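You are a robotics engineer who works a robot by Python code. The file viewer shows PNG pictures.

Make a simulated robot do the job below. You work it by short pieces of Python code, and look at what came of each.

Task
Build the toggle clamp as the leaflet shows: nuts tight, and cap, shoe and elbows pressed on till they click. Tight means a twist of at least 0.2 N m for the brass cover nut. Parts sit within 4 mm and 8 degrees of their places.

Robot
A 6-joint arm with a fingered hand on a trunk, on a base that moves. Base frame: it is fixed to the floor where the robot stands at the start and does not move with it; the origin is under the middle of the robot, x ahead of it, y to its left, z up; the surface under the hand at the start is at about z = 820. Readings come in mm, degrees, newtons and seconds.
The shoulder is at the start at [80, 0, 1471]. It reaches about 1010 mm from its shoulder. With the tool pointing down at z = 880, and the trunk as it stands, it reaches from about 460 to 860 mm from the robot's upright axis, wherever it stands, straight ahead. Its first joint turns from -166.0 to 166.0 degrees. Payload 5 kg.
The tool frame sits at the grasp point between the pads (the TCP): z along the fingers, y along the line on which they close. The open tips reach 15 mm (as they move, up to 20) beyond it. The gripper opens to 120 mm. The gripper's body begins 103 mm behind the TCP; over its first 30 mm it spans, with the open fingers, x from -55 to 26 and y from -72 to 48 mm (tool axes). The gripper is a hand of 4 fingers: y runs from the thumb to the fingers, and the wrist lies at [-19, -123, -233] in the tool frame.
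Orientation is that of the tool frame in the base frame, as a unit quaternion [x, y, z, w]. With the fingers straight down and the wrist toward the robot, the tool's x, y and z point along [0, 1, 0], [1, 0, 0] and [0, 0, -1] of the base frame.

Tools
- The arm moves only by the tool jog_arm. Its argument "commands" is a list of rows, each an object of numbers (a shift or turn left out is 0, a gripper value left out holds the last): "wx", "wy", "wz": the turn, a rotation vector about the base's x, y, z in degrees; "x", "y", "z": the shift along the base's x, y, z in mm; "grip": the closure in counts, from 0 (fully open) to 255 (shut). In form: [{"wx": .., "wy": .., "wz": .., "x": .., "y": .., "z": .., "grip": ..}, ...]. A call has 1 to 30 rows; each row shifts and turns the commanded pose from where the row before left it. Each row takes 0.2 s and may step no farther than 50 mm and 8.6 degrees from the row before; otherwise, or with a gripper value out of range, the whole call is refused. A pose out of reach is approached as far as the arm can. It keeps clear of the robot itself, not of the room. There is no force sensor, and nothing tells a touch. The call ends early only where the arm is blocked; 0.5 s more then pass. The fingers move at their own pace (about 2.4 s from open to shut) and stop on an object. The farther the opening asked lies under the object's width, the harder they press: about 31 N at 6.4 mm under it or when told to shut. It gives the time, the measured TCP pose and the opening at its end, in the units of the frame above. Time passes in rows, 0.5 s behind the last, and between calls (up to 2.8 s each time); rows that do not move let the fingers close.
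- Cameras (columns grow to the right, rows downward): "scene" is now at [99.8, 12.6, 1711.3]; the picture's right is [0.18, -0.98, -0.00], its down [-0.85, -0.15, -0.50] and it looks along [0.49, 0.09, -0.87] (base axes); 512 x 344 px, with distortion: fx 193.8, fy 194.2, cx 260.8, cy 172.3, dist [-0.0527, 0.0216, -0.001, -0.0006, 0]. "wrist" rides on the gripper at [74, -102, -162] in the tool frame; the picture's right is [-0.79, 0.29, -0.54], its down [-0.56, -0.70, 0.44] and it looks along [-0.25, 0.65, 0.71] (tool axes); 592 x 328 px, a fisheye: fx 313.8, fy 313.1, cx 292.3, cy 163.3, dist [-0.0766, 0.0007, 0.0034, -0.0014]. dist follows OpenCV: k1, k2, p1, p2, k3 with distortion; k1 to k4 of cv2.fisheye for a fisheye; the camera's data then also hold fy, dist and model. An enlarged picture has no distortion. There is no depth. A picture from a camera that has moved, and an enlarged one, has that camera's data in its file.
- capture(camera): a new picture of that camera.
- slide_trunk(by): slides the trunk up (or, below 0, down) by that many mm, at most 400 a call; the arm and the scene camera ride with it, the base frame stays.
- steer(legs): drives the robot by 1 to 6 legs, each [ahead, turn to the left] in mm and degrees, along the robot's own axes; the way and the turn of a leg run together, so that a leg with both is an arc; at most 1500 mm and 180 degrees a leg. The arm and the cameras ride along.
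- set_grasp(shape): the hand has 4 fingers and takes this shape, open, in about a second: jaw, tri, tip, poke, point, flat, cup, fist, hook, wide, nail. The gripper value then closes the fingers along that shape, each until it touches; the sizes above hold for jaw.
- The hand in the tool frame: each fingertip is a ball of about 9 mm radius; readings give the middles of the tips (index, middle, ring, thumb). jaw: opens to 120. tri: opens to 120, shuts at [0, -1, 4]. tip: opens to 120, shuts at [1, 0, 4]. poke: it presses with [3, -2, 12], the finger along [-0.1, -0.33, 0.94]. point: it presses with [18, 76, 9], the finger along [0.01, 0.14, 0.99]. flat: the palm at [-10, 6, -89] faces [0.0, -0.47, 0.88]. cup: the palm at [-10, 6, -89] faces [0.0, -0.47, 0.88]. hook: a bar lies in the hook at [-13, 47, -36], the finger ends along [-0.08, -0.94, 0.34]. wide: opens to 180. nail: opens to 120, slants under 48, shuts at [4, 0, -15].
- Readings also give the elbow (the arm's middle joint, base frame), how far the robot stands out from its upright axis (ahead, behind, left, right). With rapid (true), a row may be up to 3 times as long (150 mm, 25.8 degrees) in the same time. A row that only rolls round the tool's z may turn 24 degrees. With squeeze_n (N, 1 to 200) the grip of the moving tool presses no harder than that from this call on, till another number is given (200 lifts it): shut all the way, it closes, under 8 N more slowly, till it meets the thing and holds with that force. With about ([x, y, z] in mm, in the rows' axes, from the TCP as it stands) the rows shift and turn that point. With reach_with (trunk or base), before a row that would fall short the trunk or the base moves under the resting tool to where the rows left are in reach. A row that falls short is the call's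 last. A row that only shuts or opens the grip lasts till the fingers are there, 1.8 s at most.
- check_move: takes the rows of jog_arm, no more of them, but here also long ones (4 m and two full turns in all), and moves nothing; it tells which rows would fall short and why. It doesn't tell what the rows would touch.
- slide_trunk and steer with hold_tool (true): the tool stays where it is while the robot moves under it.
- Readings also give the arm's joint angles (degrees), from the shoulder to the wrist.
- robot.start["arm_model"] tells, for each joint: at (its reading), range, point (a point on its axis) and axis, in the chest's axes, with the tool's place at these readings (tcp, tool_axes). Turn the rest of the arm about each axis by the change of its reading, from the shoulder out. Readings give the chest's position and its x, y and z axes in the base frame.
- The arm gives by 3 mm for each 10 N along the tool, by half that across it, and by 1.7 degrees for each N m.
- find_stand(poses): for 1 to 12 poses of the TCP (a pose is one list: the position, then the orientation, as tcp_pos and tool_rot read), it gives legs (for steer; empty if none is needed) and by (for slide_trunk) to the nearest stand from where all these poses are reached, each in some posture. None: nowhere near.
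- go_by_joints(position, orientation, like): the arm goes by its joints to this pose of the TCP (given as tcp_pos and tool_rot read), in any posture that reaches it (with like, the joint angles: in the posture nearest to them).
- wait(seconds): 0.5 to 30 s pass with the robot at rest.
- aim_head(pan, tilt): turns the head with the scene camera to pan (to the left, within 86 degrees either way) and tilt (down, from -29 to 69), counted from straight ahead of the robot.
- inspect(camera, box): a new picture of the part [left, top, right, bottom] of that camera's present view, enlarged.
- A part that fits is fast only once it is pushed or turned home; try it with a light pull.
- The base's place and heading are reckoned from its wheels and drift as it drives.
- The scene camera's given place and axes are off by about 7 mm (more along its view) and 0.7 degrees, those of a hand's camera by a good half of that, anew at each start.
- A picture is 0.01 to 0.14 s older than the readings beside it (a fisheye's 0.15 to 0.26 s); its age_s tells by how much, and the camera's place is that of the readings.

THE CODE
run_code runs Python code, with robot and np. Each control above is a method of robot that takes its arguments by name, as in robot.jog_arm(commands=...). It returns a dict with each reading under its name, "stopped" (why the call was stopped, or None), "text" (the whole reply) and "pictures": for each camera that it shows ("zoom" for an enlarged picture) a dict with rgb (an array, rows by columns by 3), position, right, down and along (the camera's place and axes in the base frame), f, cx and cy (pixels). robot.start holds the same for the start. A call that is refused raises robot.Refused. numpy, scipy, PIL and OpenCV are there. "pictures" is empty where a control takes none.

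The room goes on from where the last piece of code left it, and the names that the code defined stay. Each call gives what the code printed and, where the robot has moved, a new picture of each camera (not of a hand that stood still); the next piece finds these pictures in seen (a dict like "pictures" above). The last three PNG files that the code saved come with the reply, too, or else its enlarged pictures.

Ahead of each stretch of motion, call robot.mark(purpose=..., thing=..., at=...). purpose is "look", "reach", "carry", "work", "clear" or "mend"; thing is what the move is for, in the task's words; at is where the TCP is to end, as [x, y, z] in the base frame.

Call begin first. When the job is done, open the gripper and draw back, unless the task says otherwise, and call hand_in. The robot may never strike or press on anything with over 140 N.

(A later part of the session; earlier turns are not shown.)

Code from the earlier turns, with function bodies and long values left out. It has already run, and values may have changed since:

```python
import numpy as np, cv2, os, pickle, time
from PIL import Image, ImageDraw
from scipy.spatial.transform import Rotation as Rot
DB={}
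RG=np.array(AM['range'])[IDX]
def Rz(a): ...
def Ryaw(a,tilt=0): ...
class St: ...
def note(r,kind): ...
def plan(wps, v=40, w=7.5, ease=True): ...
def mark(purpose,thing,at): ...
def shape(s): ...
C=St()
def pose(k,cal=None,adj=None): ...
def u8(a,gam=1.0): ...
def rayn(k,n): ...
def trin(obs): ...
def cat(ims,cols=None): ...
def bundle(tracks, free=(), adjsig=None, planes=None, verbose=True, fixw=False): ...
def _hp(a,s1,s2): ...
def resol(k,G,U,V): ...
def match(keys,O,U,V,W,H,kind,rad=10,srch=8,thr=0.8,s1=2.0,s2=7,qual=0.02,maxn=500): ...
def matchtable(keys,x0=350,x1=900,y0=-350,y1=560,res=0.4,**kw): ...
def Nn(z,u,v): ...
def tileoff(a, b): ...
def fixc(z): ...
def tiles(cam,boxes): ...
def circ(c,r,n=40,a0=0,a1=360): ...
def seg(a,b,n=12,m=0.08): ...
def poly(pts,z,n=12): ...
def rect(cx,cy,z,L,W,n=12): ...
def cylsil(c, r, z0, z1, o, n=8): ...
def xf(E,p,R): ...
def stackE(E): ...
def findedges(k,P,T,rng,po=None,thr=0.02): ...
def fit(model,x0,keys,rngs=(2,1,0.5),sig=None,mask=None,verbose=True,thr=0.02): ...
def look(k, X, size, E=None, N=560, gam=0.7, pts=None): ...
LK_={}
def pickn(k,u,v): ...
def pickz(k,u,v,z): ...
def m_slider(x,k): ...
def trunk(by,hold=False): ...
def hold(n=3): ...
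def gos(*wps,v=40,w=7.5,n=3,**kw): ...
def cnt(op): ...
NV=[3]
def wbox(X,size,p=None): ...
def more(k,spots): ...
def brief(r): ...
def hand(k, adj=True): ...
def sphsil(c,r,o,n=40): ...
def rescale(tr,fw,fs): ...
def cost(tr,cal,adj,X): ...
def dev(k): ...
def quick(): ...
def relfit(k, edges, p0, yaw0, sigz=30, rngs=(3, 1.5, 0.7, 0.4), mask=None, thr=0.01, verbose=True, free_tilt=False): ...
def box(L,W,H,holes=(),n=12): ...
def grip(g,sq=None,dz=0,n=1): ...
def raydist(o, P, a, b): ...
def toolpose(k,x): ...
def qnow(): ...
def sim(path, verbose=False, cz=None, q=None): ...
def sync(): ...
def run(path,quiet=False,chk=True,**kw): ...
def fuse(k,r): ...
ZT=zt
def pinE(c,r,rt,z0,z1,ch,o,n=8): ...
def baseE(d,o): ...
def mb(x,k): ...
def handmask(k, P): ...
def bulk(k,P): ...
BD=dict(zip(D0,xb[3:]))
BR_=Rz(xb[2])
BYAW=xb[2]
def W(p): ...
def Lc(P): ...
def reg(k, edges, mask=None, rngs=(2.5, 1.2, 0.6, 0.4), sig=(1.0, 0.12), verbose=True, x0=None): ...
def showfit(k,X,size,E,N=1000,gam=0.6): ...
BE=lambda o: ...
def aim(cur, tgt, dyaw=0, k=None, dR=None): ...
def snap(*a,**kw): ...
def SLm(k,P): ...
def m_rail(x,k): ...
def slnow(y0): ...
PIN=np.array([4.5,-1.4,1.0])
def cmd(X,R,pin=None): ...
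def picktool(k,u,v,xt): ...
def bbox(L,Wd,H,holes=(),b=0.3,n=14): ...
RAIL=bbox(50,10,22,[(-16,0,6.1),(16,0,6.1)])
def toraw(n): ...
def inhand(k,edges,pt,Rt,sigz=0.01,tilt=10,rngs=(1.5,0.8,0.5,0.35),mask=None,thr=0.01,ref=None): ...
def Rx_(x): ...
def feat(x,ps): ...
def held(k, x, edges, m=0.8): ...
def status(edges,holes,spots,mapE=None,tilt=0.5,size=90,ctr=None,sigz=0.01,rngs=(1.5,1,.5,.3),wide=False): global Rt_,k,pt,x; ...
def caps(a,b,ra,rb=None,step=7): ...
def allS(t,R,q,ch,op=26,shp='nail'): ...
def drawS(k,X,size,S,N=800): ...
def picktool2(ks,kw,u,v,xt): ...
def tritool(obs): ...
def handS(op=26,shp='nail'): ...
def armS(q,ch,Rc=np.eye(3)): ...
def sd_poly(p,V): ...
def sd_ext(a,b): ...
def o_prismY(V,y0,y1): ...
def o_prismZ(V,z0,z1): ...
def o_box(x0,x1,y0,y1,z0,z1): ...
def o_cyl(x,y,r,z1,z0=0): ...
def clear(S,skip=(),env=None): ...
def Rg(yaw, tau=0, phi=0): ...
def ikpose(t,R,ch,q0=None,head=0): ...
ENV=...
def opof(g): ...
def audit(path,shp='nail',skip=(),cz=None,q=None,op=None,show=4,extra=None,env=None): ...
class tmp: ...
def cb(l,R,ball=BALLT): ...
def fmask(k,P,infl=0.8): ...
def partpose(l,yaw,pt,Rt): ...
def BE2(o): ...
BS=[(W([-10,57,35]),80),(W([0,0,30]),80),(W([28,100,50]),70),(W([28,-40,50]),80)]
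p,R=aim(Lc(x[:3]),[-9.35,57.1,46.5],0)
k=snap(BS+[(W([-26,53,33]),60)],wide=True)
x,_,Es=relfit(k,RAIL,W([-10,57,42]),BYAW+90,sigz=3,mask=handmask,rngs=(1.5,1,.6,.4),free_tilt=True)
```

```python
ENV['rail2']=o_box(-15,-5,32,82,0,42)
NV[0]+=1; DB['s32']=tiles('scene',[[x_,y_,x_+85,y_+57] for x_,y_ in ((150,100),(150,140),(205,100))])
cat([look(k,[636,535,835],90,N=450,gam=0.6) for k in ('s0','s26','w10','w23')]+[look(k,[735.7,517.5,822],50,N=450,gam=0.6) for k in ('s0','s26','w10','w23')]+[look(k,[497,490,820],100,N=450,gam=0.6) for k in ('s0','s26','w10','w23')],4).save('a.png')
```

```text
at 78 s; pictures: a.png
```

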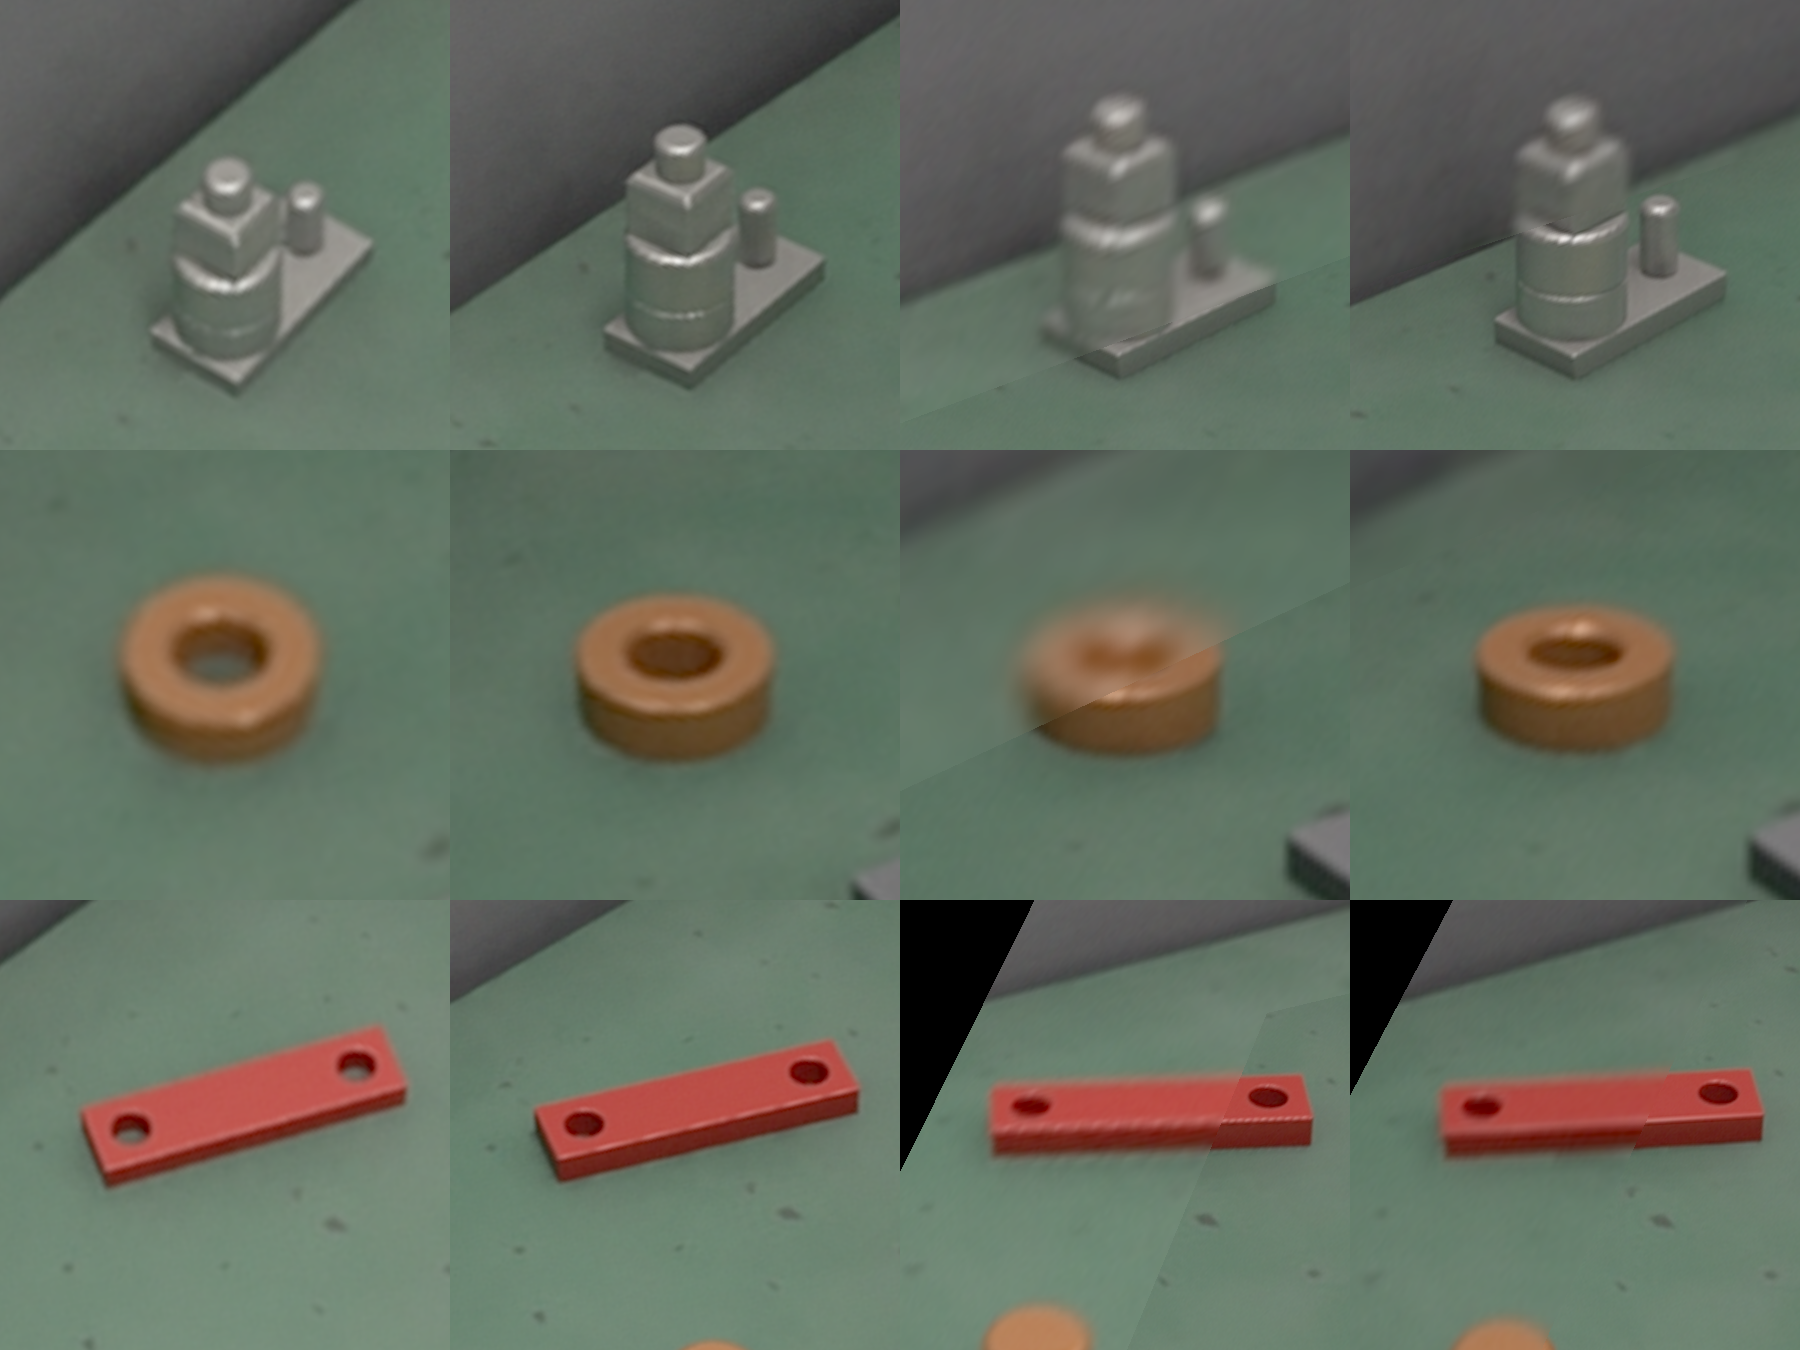

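```python
lib=r'''
def cylE(r,H,rh=0,b=0.5,n=32):
    # upright cylinder, top at z=0, rounded edges
    s=0.29*b
    def f(o):
        a=np.degrees(np.arctan2(o[1],o[0]))
        E=[circ([0,0,-s],r-s,n,a+100,a+260),circ([0,0,-H+s],r-s,n,a-75,a+75)]+cylsil([0,0],r,-H+b,-b,o,6)
        if rh: E.append(circ([0,0,-s],rh+s,n//2,a-80,a+80))
        return E
    return f
def edgesXY(ks,spec):
    out={}
    for n,d in spec.items():
        X,e=trin([(k,pickn(k,*uv)) for k,uv in d.items()]); out[n]=X; print(n,X,Lc(X),e)
    return out
'''
open('lib17.py','w').write(lib); exec(lib)
KS=('s0','s26','w10','w23')
for k_ in KS: look(k_,[636,535,835],90,N=450)
CK=edgesXY(KS,{'top':{'s0':(227,171),'s26':(230,136),'w23':(222,106)},'pin':{'s0':(304,191),'s26':(307,197),'w23':(309,203)},'c1':{'s0':(236,377),'s26':(240,366),'w23':(227,353)},
'c2':{'s0':(372,240),'s26':(374,257),'w23':(375,273)},'c3':{'s0':(153,327),'s26':(156,328),'w23':(146,322)},'sq':{'s0':(235,232),'s26':(240,196),'w23':(226,170)},'hub':{'s0':(228,287),'s26':(230,261),'w23':(222,241)}})
def m_bush(x,k): return xf(cylE(x[3],x[4],x[5])(pose(k)[0]-x[:3]),x[:3],np.eye(3))
xbu=fit(m_bush,[735.7,517.5,824.5,11,8,5.6],['s0','s26','w23','w1'],rngs=(1.5,1,.6),sig=[5,5,3,3,3,2])
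def m_link(x,k):
    R=Rz(x[3]); o=R.T@(pose(k)[0]-x[:3]); return xf(bbox(x[4],x[5],x[6],[(-x[8]/2,0,x[7]),(x[8]/2,0,x[7])])(o),x[:3],R)
for k_ in KS: look(k_,[497,490,820],100,N=450)
LKp=edgesXY(KS,{'h1':{'s0':(131,228),'s26':(134,223),'w23':(132,206)},'h2':{'s0':(357,164),'s26':(359,172),'w23':(368,192)}})
c=(LKp['h1']+LKp['h2'])/2; d=LKp['h2']-LKp['h1']
xl=fit(m_link,[*c,np.degrees(np.arctan2(d[1],d[0])),70,18,6,9,np.linalg.norm(d)],['s0','s26','w23'],rngs=(2,1.5,1,.6))
print(Lc(xbu[:3]),Lc(xl[:3]),xl[3]-BYAW)
```

```text
top [626.17 524.19 867.59] [156.21 457.01  51.18] [0.37 0.37 0.24]
pin [652.51 528.35 836.87] [182.73 459.86  20.46] [0.37 0.37 0.18]
c1 [617.57 512.91 821.87] [147.08 446.16   5.46] [0.61 0.26 0.51]
c2 [662.41 518.71 821.43] [192.14 449.75   5.02] [0.24 0.3  0.11]
c3 [616.11 535.22 819.76] [146.7  468.52   3.35] [0.26 0.41 0.16]
sq [622.2  517.99 857.99] [151.95 451.    41.58] [0.46 0.5  0.06]
hub [620.19 517.84 843.46] [149.93 450.96  27.05] [0.54 0.14 0.66]
x [736.89 518.65 824.63  10.68   8.25   5.61] sd [0.21 0.19 0.2  0.09 0.2  0.17]
  s0 92/92 med 0.21; s26 92/92 med 0.18; w23 92/92 med 0.09; w1 19/92 med 0.20
h1 [478.93 499.95 824.2 ] [  7.96 440.02   7.79] [0.41 0.32 0.22]
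h2 [528.47 481.25 824.24] [ 56.52 418.91   7.83] [0.31 0.5  0.24]
x [503.43 490.39 824.33 -20.53  70.84  18.36   7.21   8.15  52.91] sd [0.11 0.16 0.18 0.14 0.1  0.16 0.17 0.12 0.16]
  s0 199/200 med 0.28; s26 200/200 med 0.21; w23 200/200 med 0.18
[266.53 446.04   8.22] [ 31.96 429.26   7.92] -23.339644432106425
at 78 s; pictures: none, as the robot has not moved
```

```python
ENV['crank']=o_prismZ([(144,444),(194,448),(192,473),(143,470)],0,52)
ENV['cover']=o_prismZ([Lc([*p,0])[:2] for p in ((868,437),(836,338),(686,383),(718,482))],0,6)
ENV['elbowF']=o_cyl(364,440,22,27)
ENV['posts']=lambda P: np.minimum(o_box(-12,12,-118,-94,0,62)(P),o_box(-64,-40,-104,-80,0,78)(P))
def scan(l,yaws,op,shp='nail',skip=(),ref=None,tau=0,czs=(),n=3,hov=45):
    ref=PIN if ref is None else ref
    for yaw in yaws:
        R=Rg(yaw+BYAW,tau); t=W(l)-R@ref; S=allS(t,R,None,None,op,shp); S['wrist']=caps(t+R@[-19,-123,-233],t+R@[-19,-80,-176],48,38,15)
        ok=[cz for cz in czs if all((lambda q,e:e<.1 and np.minimum(q-RG[:,0],RG[:,1]-q)[[1,3,4,5]].min()>1.5 and 10<q[2]<144)(*ikpose(t+[0,0,dz],R,np.array([*CH,cz]),head=HEAD)) for dz in (0,hov))]
        print(yaw,clear(S,skip)[:n],(min(ok),max(ok)) if ok else None)
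CH=[0,1]; HEAD=0
CZ=range(1150,1561,20)
scan([266.5,446,0],range(10,81,10),34,skip=('table',),czs=CZ)
scan([0,0,21],range(-20,101,10),32,skip=('table','plate','pivot'),czs=CZ,hov=55)
```

```text
10 [(-19.1, 'cam', 'lwall'), (9.8, 'thumb', 'crank'), (15.6, 'index', 'elbowF')] (1150, 1270)
20 [(2.9, 'cam', 'lwall'), (15.9, 'thumb', 'cover'), (17.8, 'thumb', 'crank')] (1150, 1270)
30 [(10.7, 'thumb', 'cover'), (11.5, 'index', 'lwall'), (22.6, 'ring', 'elbowF')] (1150, 1270)
40 [(3.2, 'index', 'lwall'), (5.7, 'thumb', 'cover'), (18.5, 'ring', 'elbowF')] (1150, 1270)
50 [(-3.9, 'index', 'lwall'), (1.3, 'thumb', 'cover'), (16.9, 'ring', 'elbowF')] (1150, 1230)
60 [(-9.6, 'index', 'lwall'), (-0.2, 'thumb', 'cover'), (18.2, 'ring', 'elbowF')] (1150, 1170)
70 [(-13.7, 'index', 'lwall'), (-0.3, 'thumb', 'cover'), (22.1, 'ring', 'elbowF')] None
80 [(-16.0, 'index', 'lwall'), (-0.1, 'thumb', 'cover'), (27.5, 'ring', 'elbowF')] None
-20 [(-2.1, 'mid', 'sFR'), (3.8, 'thumb', 'rail1'), (14.3, 'thumb', 'slider')] (1270, 1550)
-10 [(-6.6, 'ring', 'sFR'), (12.5, 'thumb', 'rail1'), (20.2, 'thumb', 'rail2')] (1270, 1550)
0 [(-12.9, 'ring', 'sFR'), (21.2, 'thumb', 'rail1'), (21.6, 'thumb', 'sNR')] (1250, 1550)
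10 [(-8.9, 'ring', 'sFR'), (12.4, 'thumb', 'sNR'), (28.3, 'thumb', 'rail2')] (1250, 1550)
20 [(-4.8, 'ring', 'sFR'), (3.7, 'thumb', 'sNR'), (28.6, 'index', 'rail2')] (1270, 1550)
30 [(-2.6, 'thumb', 'sNR'), (-2.0, 'ring', 'sFR'), (24.5, 'index', 'rail2')] (1270, 1550)
40 [(-3.0, 'thumb', 'sNR'), (-1.2, 'ring', 'sFR'), (20.1, 'index', 'rail2')] (1290, 1550)
50 [(0.5, 'ring', 'sFR'), (3.2, 'thumb', 'sNR'), (15.6, 'index', 'rail2')] (1310, 1550)
60 [(5.3, 'ring', 'sFR'), (10.9, 'index', 'rail2'), (11.8, 'thumb', 'sNR')] (1330, 1550)
70 [(6.2, 'index', 'rail2'), (11.2, 'ring', 'sFR'), (18.4, 'index', 'slider')] (1370, 1550)
80 [(0.9, 'index', 'rail2'), (12.5, 'index', 'slider'), (17.3, 'ring', 'sFR')] (1410, 1550)
90 [(-5.5, 'index', 'rail2'), (6.7, 'index', 'slider'), (10.4, 'index', 'pin')] (1430, 1550)
100 [(-11.5, 'index', 'rail2'), (1.2, 'index', 'slider'), (2.1, 'index', 'pin')] (1470, 1550)
at 78 s; pictures: none, as the robot has not moved
```

```python
OFF=np.array([-2.0,0.0,0.3])
Rb=Ryaw(30+BYAW); DT=-145
ph=cmd([xbu[0],xbu[1],ZT+26],Rb)
with tmp(C.p,C.R,0):
    pa=plan([(C.p+[45,70,45],Rg(-55,22),cnt(34)),(cmd(W([150,300,165]),Rg(-5,5)),Rg(-5,5)),(ph-[0,0,DT],Rb)],v=48)
q=audit(pa,'nail'); audit([(ph,Rb,cnt(34)),(ph-[0,0,26],Rb,cnt(34))],cz=C.r['chest position'][2]+DT,q=q,show=5)
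mark('reach','orange bush',ph-[0,0,26])
shape('nail'); run(pa); trunk(DT)
r=robot.wait(seconds=0.5); note(r,'wait')
k=snap([(xbu[:3],60),([831,520,830],60),([790,410,822],160)],wide=True)
BUSH=cylE(11,8,5.6,b=0.6)
x,xt,E=relfit(k,BUSH,[xbu[0],xbu[1],ZT+8],0,sigz=.01,mask=handmask,rngs=(3,2,1,.5,.3)); print(x[:3],xt)
Image.fromarray(showfit(k,x[:3]+[0,0,10],100,E)).save('a.png')
```

```text
margins [120.6  62.4  25.  112.2   8.   52.8] err 0.01 max step [ 1.4  6.7 13.   3.5  6.9  8.3]
rows 19 [(11.4, 'index', 'lwall', 18), (45.2, 'thumb', 'port1', 0), (45.8, 'thumb', 'sFL', 0), (46.9, 'thumb', 'sNL', 0)]
margins [126.7  62.6  25.7 160.6  57.4 166.3] err 0.00 max step [0.  0.9 6.3 0.2 5.4 0.4]
rows 2 [(0.0, 'thumb', 'table', 1), (10.7, 'thumb', 'cover', 1), (11.4, 'index', 'lwall', 0), (22.6, 'ring', 'elbowF', 1), (26.9, 'thumb', 'crank', 1)]
nail 106.6 [[-0.2, 68.5, 3.1], [-10.6, -4.5, -56.0], [-33.5, -8.1, -64.9], [-0.6, -69.0, 2.3]]
t 83.7 tcp [740.5, 514.5, 988.6] yaw 33.1 dev [-2.  -1.1  0.5] [0.37 0.19 0.31] open 34.0 elb [375.4, 225.1, 1228.7] q [-37  60  36  -2 -58   5] stop None
t 86.2 tcp [738.3, 516.7, 843.6] yaw 33.1 dev [-4.2  1.1  0.5] [0.57 0.08 0.31] open 34.0 elb [370.9, 224.9, 1083.6] q [-37  60  36  -2 -58   5] stop None
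chest [-0.2, -0.6, 1257.9] -142.19999999999982
view w33
x [737.93 519.63 824.41  -0.     0.     0.  ] sd [ 0.06  0.08  0.01 30.    0.    0.  ]
  w33 44/92 med 0.07
[737.93 519.63 824.41] [ 3.29  0.79 18.72]
at 87 s; pictures: scene, wrist, a.png
```

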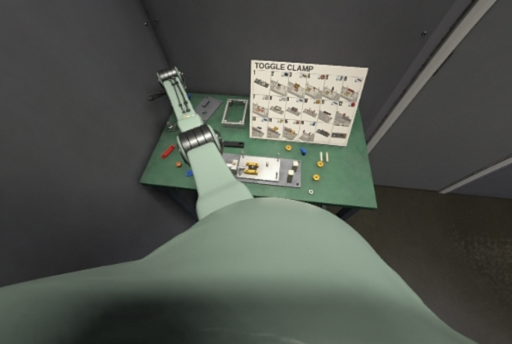

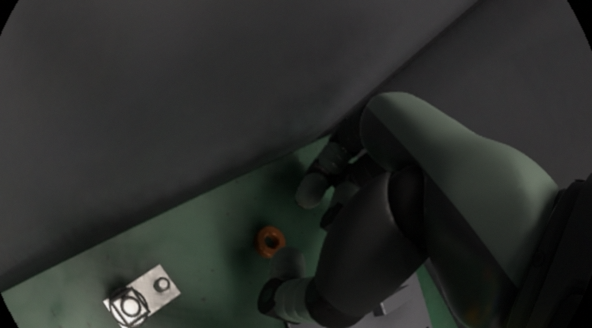

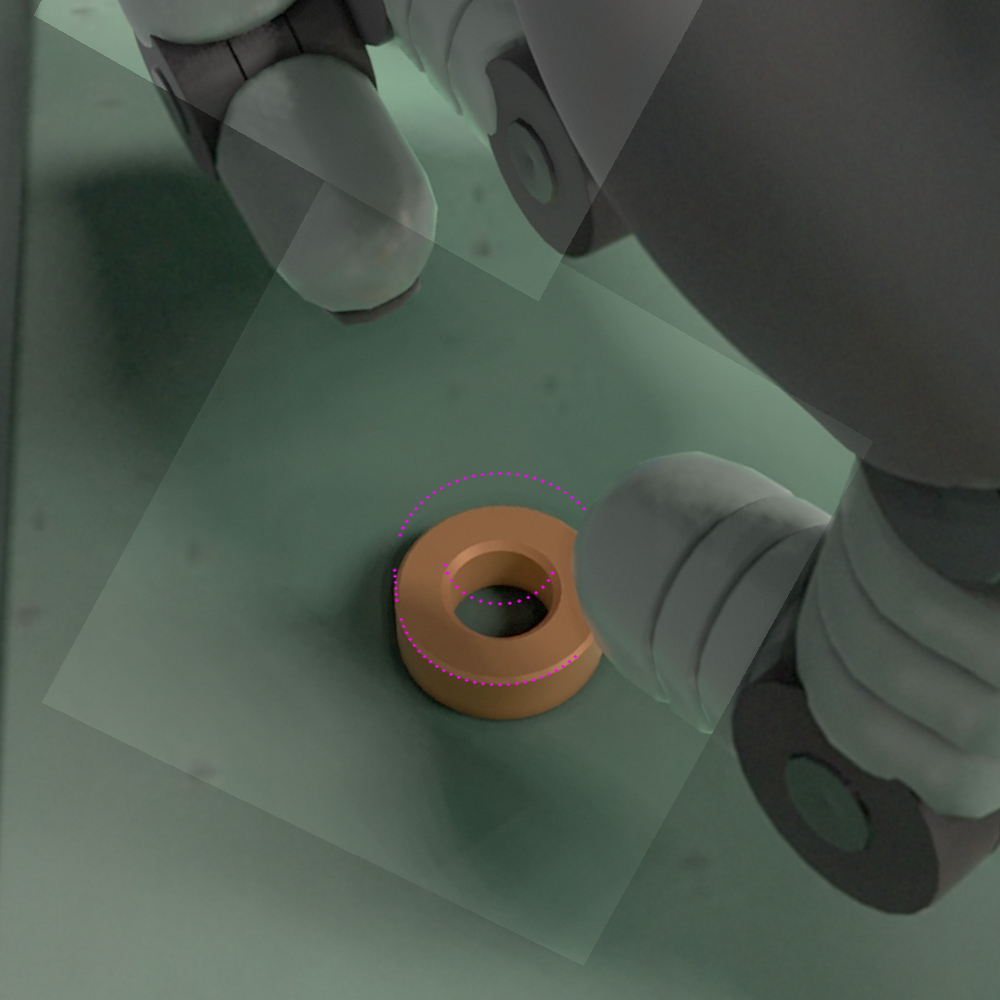

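```python
lib=r'''
def cylC(r,H,rh=0,c=0.9,cb=None,n=32,ch=None):
    cb=c if cb is None else cb; ch=c if ch is None else ch
    def f(o):
        a=np.degrees(np.arctan2(o[1],o[0]))
        E=[circ([0,0,-c],r,n,a+100,a+260),circ([0,0,-H+cb],r,n,a-75,a+75)]+cylsil([0,0],r,-H+cb,-c,o,6)
        if rh: E+=[circ([0,0,-ch],rh,n//2,a-70,a+70),circ([0,0,-ch],rh,n//2,a+120,a+240)]
        return E
    return f
def coarse(k,edges,p0,R0,rng=6,step=0.3,yaws=(0,),mask=None):
    p0=np.asarray(p0,float); o=pose(k)[0]; best=(-1,)
    P,T=stackE(xf(edges(R0.T@(o-p0)),p0,R0)); size=2*np.linalg.norm(P-p0,axis=1).max()+2*rng+6; N=int(size/0.15)
    im=look(k,p0,size,None,N=N,gam=0.6).astype(np.float32); O,U,V=LK_[k]; px=np.linalg.norm(U); a=np.cross(U,V); a/=np.linalg.norm(a)
    im=cv2.GaussianBlur(im,(0,0),1.8); gx=cv2.Sobel(im,cv2.CV_32F,1,0); gy=cv2.Sobel(im,cv2.CV_32F,0,1)
    def topx(X):
        v=X-o; Q=o+v*(((O-o)@a)/(v@a))[...,None]-O; return np.stack([Q@U,Q@V],-1)/px**2
    g=np.arange(-rng,rng+1e-6,step); D=np.stack(np.meshgrid(g,g,[0],indexing='ij'),-1).reshape(-1,3)
    for dy in yaws:
        R=Rz(dy)@R0; P,T=stackE(xf(edges(R.T@(o-p0)),p0,R)); m=(mask or handmask)(k,P); P,T=P[m],T[m]
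        t=topx(P+0.05*T)-topx(P); t/=np.linalg.norm(t,axis=1)[:,None]+1e-12
        uv=np.clip(np.round(topx(P[None]+D[:,None])).astype(int),0,N-1)
        s=np.linalg.norm(gx[uv[...,1],uv[...,0]]*(-t[:,1:2])+gy[uv[...,1],uv[...,0]]*t[:,0:1],axis=-1)
        sc=np.minimum(s,30).mean(1); i=sc.argmax()
        if sc[i]>best[0]: best=(sc[i],p0+D[i],dy)
    return best[1],best[2]
def locate(k,edges,p0,yaw0=0,rng=6,yaws=(0,),sigz=.01,mask=None,**kw):
    p,dy=coarse(k,edges,p0,Rz(yaw0),rng,yaws=yaws,mask=mask)
    x,xt,E=relfit(k,edges,p,yaw0+dy,sigz=sigz,mask=mask or handmask,rngs=(.8,.5,.3),**kw); print('  local',Lc(x[:3]),'yaw %.2f'%(x[3]-BYAW),'tool',xt); return x,xt,E
'''
open('lib18.py','w').write(lib); exec(lib)
BUSH=cylC(11,8,5.6,0.9)
x,xt,E=locate(k,BUSH,[xbu[0],xbu[1],ZT+8])
more(k,[([636,525,840],80)]); DB[k]+=tiles('wrist',[[85,300,185,328]])
cat([showfit(k,x[:3],50,E,700),look(k,[636,525,835],80,N=700)]).save('a.png')
```

```text
x [733.62 519.69 824.41  -0.     0.    -0.  ] sd [ 0.04  0.04  0.01 30.    0.    0.  ]
  w33 88/108 med 0.05
  local [263.31 447.23   8.  ] yaw -2.82 tool [ 5.69 -2.78 18.72]
at 87 s; pictures: a.png
```

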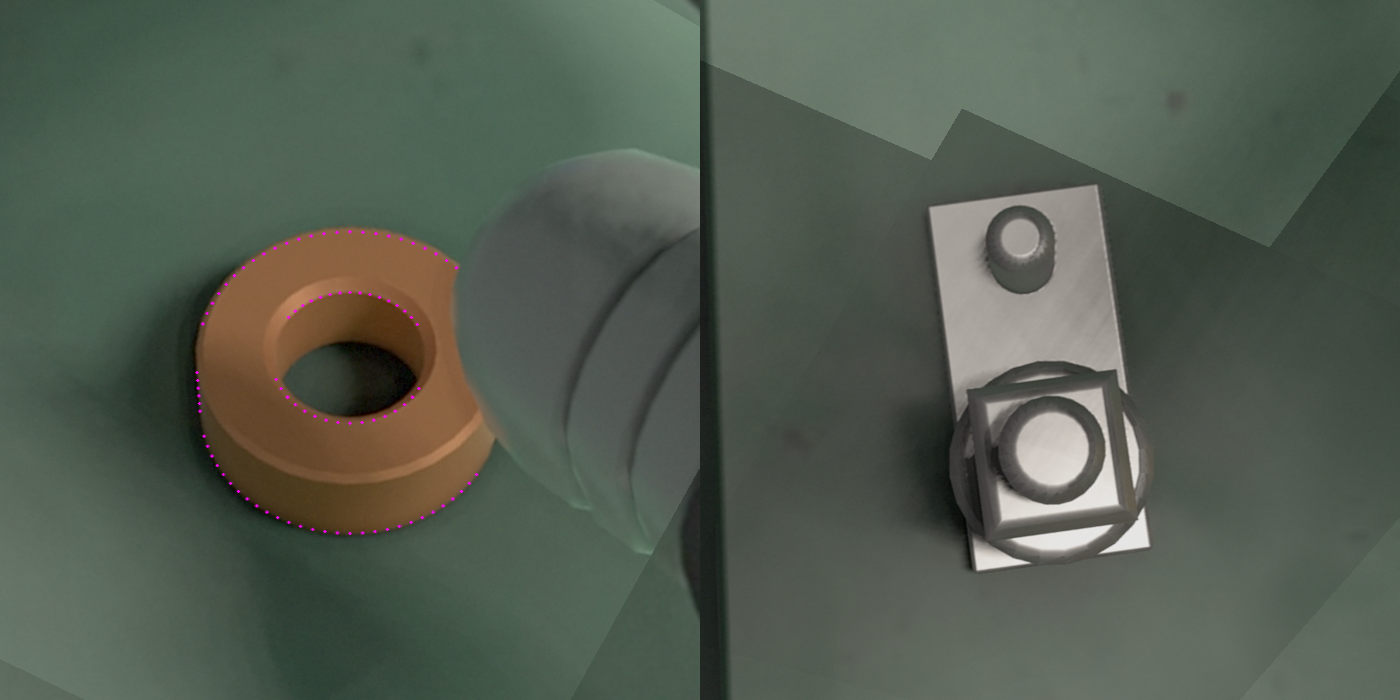

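```python
def m_b2(x_,k): return xf(cylC(x_[3],x_[4],x_[5],x_[6],x_[7],ch=x_[8])(pose(k)[0]-x_[:3]),x_[:3],np.eye(3))
xq=fit(m_b2,[*x[:3],11,8,5.45,0.6,0.6,1.0],[k],rngs=(.6,.4,.3),sig=[3,3,.01,1,.01,1,.3,.3,.1],mask=handmask)
BUSH=cylC(xq[3],8,xq[5],xq[6],xq[7],ch=xq[8])
x,xt,E=locate(k,BUSH,x[:3],rng=1)
PIN=np.array([4.2,-1.4,1.0])
t,R=hand(k); p=C.p+(x[:3]-[0,0,8])-(t+R@PIN)
gos(([p[0],p[1],p[2]+12],C.R),(p-[0,0,0.8],C.R),v=12,n=2)
k=snap([(x[:3],60)],wide=False); quick()
x,xt,E=locate(k,BUSH,x[:3],rng=3)
x2,xt2,E2=locate(k,BUSH,x[:3],rng=.5,sigz=3)
Image.fromarray(showfit(k,x[:3],70,E,800)).save('a.png')
```

```text
x [733.89 519.66 824.41  11.02   8.     5.35   0.79   0.46   0.96] sd [0.07 0.04 0.01 0.07 0.01 0.04 0.16 0.18 0.09]
  w33 92/108 med 0.02
x [733.89 519.66 824.41  -0.    -0.     0.  ] sd [ 0.03  0.04  0.01 30.    0.    0.  ]
  w33 92/108 med 0.02
  local [263.58 447.19   8.  ] yaw -2.81 tool [ 5.51 -2.57 18.72]
t 88.0 tcp [736.6, 515.6, 817.4] yaw 33.1 dev [-4.2 -0.6  0.8] [0.57 0.08 0.31] open 34.0 elb [370.9, 224.9, 1083.6] q [-37  59  31  -3 -54   5] stop None
view w34
  hand [738.86 516.24 817.11] dev [-1.91 -0.    0.51] [0.5  0.02 0.25] tips [3.2, 26.0, -14.2] [3.1, -26.9, -17.1]
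x [735.43 519.4  824.41   0.01  -0.    -0.  ] sd [ 0.04  0.03  0.01 30.    0.    0.  ]
  w34 104/108 med 0.04
  local [265.11 446.86   8.  ] yaw -2.80 tool [ 4.23  0.01 -7.12]
x [734.66 519.42 825.42  -0.    -0.    -0.  ] sd [ 0.25  0.03  0.32 30.    0.    0.  ]
  w34 102/108 med 0.02
  local [264.34 446.92   9.01] yaw -2.81 tool [ 4.68 -0.63 -8.13]
at 88 s; pictures: scene, wrist, a.png
```

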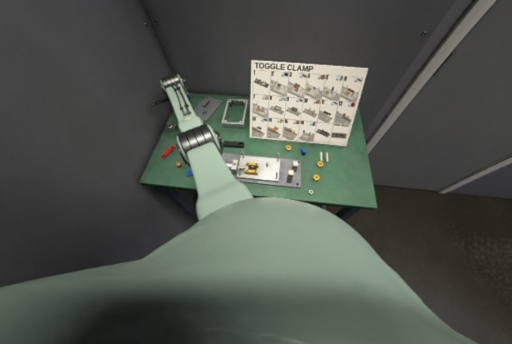

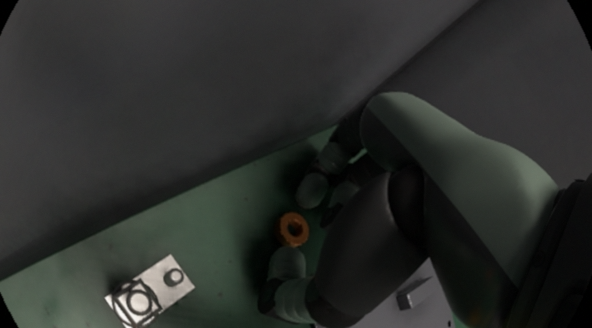

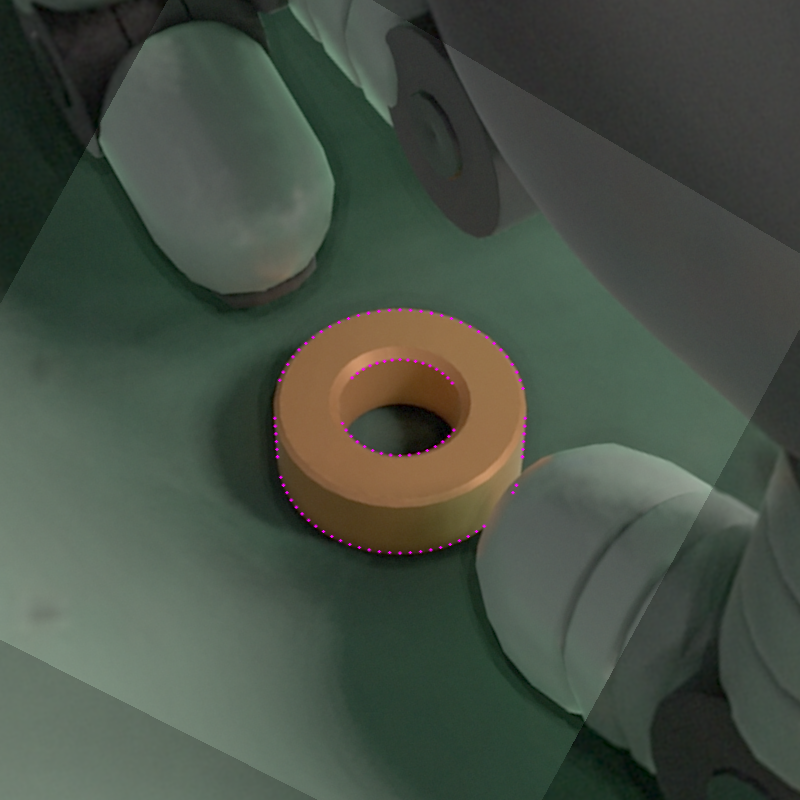

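```python
run([(C.p.copy(),C.R.copy(),255)]*3,squeeze_n=6)
k=snap([(x[:3],60)],wide=False); t,R=hand(k)
x,xt,E=locate(k,BUSH,t+R@[4.4,-1.5,-7.5],rng=3); i1=showfit(k,x[:3],60,E,600)
mark('carry','orange bush',W([0,0,21]))
gos((C.p+[0,0,20],C.R),v=8,n=2)
k=snap([(x[:3]+[0,0,20],60)],wide=False)
x,pt,Rt_,Es=inhand(k,BUSH,xt,R.T,sigz=1,tilt=5,rngs=(1.5,1,.5,.3)); print(C.r['fingertips'])
cat([i1,showfit(k,x[:3],60,Es,600)]).save('a.png')
```

```text
t 90.1 tcp [738.2, 515.5, 817.0] yaw 33.1 dev [-2.6 -0.7  0.4] [ 0.61 -0.07  0.31] open 14.7 elb [370.9, 224.9, 1083.6] q [-37  60  31  -3 -54   5] stop None
view w35
x [732.38 519.09 824.55  -0.     0.     0.  ] sd [ 0.04  0.04  0.01 30.    0.    0.  ]
  w35 66/108 med 0.03
  local [262.04 446.7    8.14] yaw -2.81 tool [ 5.55 -2.89 -7.5 ]
t 91.5 tcp [737.5, 515.0, 836.1] yaw 33.1 dev [-3.3 -1.2 -0.5] [0.47 0.14 0.31] open 13.8 elb [372.3, 222.8, 1078.5] q [-37  59  36  -2 -58   5] stop None
view w36
x [732.25 519.5  841.88  -0.05  -4.11  -1.12] sd [ 0.4   0.1   0.54 30.    1.38  1.07]
  w36 67/108 med 0.02
  tool [ 5.99 -2.15 -6.01] local [261.93 447.11  25.47] yaw -2.86 tilt [-4.11 -1.12]
[[4.9, 14.8, -13.9], [-10.5, -3.1, -69.1], [-33.0, -5.2, -78.2], [3.7, -18.9, -17.3]]
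at 92 s; pictures: scene, wrist, a.png
```

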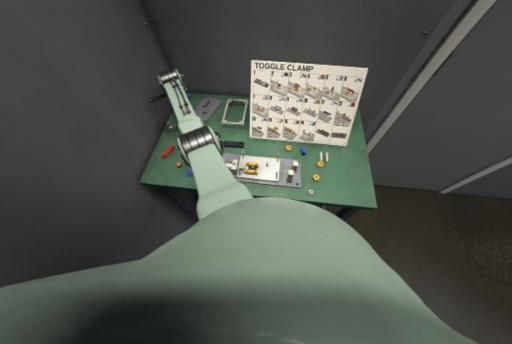

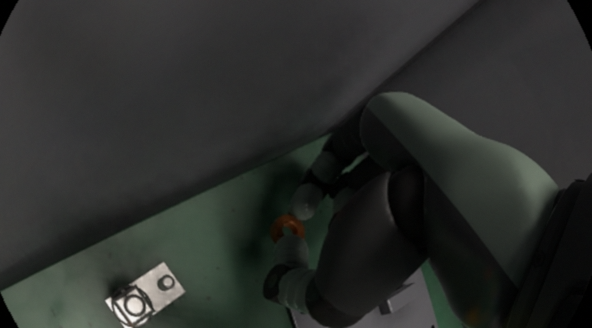

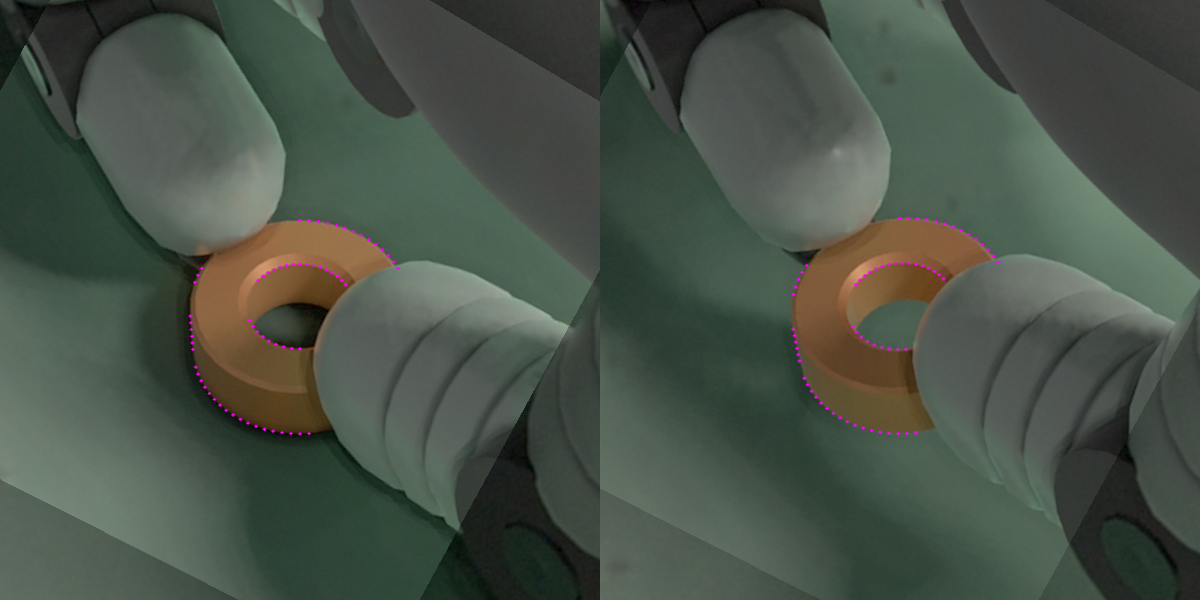

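```python
def levelR(R,Rt):
    # the hand orientation nearest to R that holds the part level
    n=(R@Rt)[:,2]; ax=np.cross(n,[0,0,1.]); s=np.linalg.norm(ax)
    return R if s<1e-9 else Rot.from_rotvec(ax/s*np.arcsin(s)).as_matrix()@R
trunk(95)
Re=levelR(Ryaw(62+BYAW),Rt_); pe=W([0,0,57])-Re@pt-OFF
pa=plan([(pe+[70,200,50],Ryaw(48)),(pe+[5,20,35],Re),(pe,Re)],v=45)
audit(pa,op=15,show=5)
run(pa+[pa[-1]]*3)
def BE3(o):
    d=BD; zp=d['zp']; E=[]
    for c in ((28,100),(-52,100),(28,-40),(-52,-40)): E+=[circ([c[0],c[1],d['zs']],d['rst'],16)]+cylsil(c,d['rs'],zp+2,d['zs']-17,o,8)
    E+=pinE((0,0),d['rp'],d['rpt'],28,d['zv'],3,o)+pinE((-26,d['yp']),d['rq'],d['rqt'],42,d['zq'],3,o)
    E+=poly([(d['x0'],d['y0']),(d['x1'],d['y0']),(d['x1'],d['y1']),(d['x0'],d['y1'])],zp,24)
    return E+[circ([-26,d['yo'],d['zo']],d['rot'],16)]
BS=[(W([0,0,35]),80),(W([-26,57,40]),80),(W([28,100,50]),70),(W([-52,100,50]),70),(W([-52,-40,40]),80)]
status(BUSH,[(0,0,-8)],BS,BE3,tilt=5,size=160,ctr=[-15,25,45],sigz=0.5)
```

```text
t 93.2 tcp [738.2, 515.0, 931.2] yaw 33.1 dev [-2.6 -1.2 -0.4] [0.41 0.04 0.31] open 13.9 elb [375.0, 221.2, 1174.4] q [-37  59  35  -2 -58   5] stop None
chest [0.9, 0.2, 1350.8] 92.89999999999986
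margins [127.4  69.7  30.3 123.    4.1 116. ] err 0.01 max step [ 6.   7.9 15.4  5.6  7.5  6. ]
rows 15 [(7.8, 'thumb', 'pivot', 14), (14.3, 'ring', 'sFR', 14), (19.3, 'index', 'rail2', 14), (20.9, 'thumb', 'sNR', 14), (26.8, 'index', 'sFL', 10)]
t 96.9 tcp [496.8, 58.2, 864.6] yaw 64.9 dev [-3.7 -1.6 -2.1] [-0.02  0.38  0.1 ] open 13.9 elb [169.5, -15.2, 953.3] q [  11    8  113   41 -109  -56] stop None
view w37
x [490.87  59.72 870.62  31.83  -1.55   0.01] sd [ 0.23  0.2   0.42 30.    1.43  0.83]
  w37 64/108 med 0.04
  tool [ 5.98 -1.9  -5.74] local [-1.72 -0.27 54.21] yaw 29.02 tilt [-1.55  0.01]
x [ 1.44 -0.1   0.23  0.01 -0.07 -0.03] sd [0.16 0.16 0.17 0.05 0.05 0.02]
  w37 187/304 med 0.05
hand local [ 5.75 -1.25 48.39] map-cmd [-2.16 -0.72 -1.9 ]
x [492.64  59.64 870.82  31.78  -1.41  -0.04] sd [ 0.23  0.21  0.42 30.    1.46  0.77]
  w37 63/108 med 0.03
  tool [ 5.91 -1.81 -5.58] local [ 0.05 -0.44 54.41] yaw 28.97 tilt [-1.41 -0.04]
[[ 0.05 -0.63 46.41]]
at 97 s; pictures: scene, wrist, a.png
```

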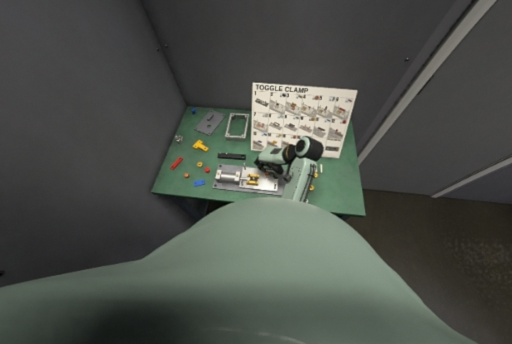

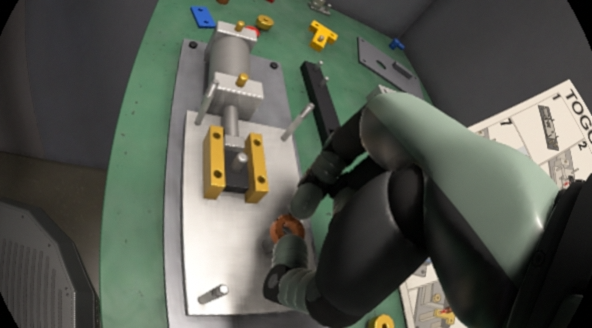

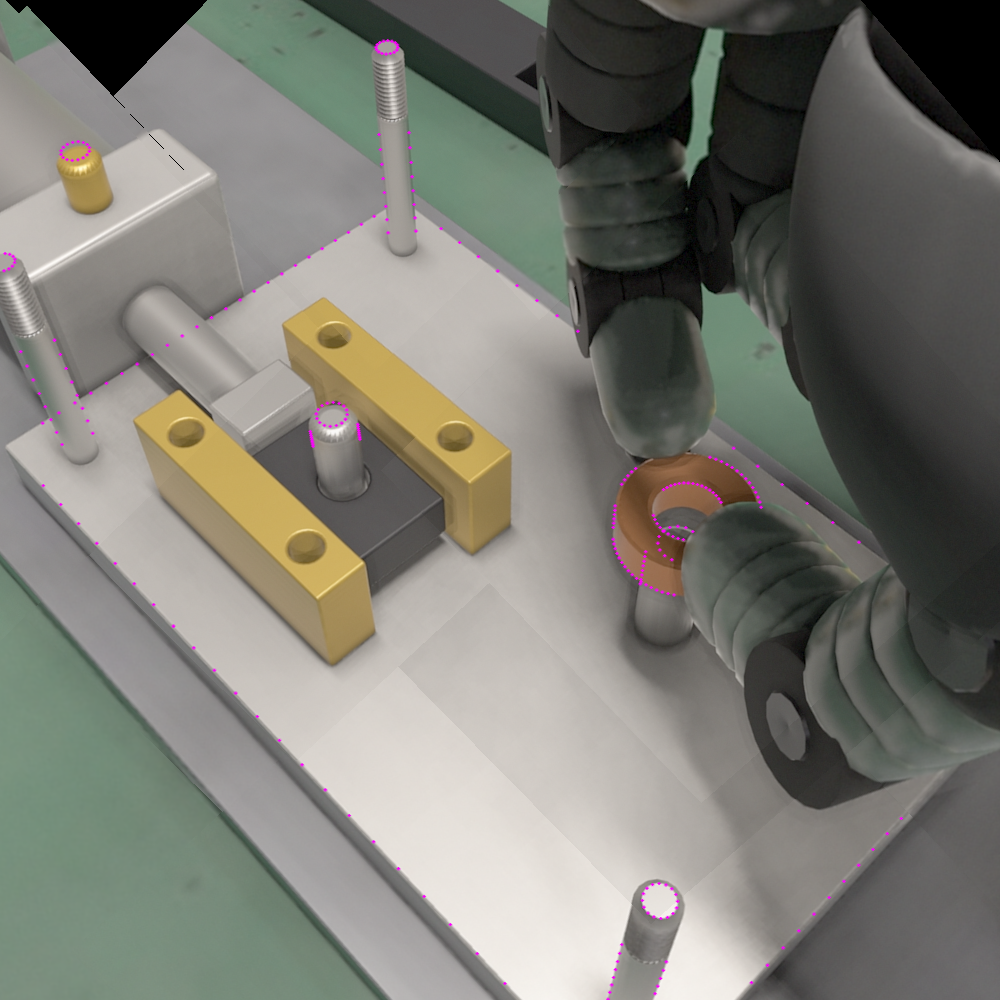

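```python
p,R=aim(Lc(x[:3]),[0,0.25,30.5],0)
gos(([p[0],p[1],C.p[2]-0.7],R),(p+[0,0,15],R),v=3,n=0)
gos((p,R),v=6)
status(BUSH,[(0,0,-8)],BS,BE3,tilt=5,size=90,ctr=[0,0,30],sigz=0.5)
```

```text
t 98.2 tcp [497.2, 58.3, 857.5] yaw 64.9 dev [-3.3 -2.2 -0.3] [-0.13  0.41  0.11] open 14.1 elb [168.2, -17.1, 953.8] q [  10    7  112   40 -108  -57] stop None
t 99.6 tcp [496.6, 58.4, 842.3] yaw 65.0 dev [-3.9 -2.1 -0.5] [-0.12  0.41  0.22] open 14.1 elb [164.5, -13.0, 949.8] q [  10    6  111   40 -106  -59] stop None
view w38
x [490.91  59.67 848.41  31.86  -0.1    0.91] sd [ 0.21  0.2   0.4  30.    1.5   0.79]
  w38 59/108 med 0.02
  tool [ 5.8  -1.97 -5.57] local [-1.68 -0.32 32.  ] yaw 29.04 tilt [-0.1   0.91]
x [ 1.25  1.06 -0.06 -0.03 -0.07 -0.11] sd [0.14 0.14 0.17 0.05 0.05 0.03]
  w38 183/304 med 0.04
hand local [ 5.62 -0.25 26.03] map-cmd [-2.26 -0.4  -0.35]
x [492.51  60.47 848.4   31.74   0.14   0.76] sd [ 0.21  0.2   0.4  30.    1.5   0.81]
  w38 57/108 med 0.02
  tool [ 5.78 -1.96 -5.54] local [-0.04  0.4  31.99] yaw 28.93 tilt [0.14 0.76]
[[-0.15  0.43 23.99]]
at 100 s; pictures: scene, wrist, a.png
```

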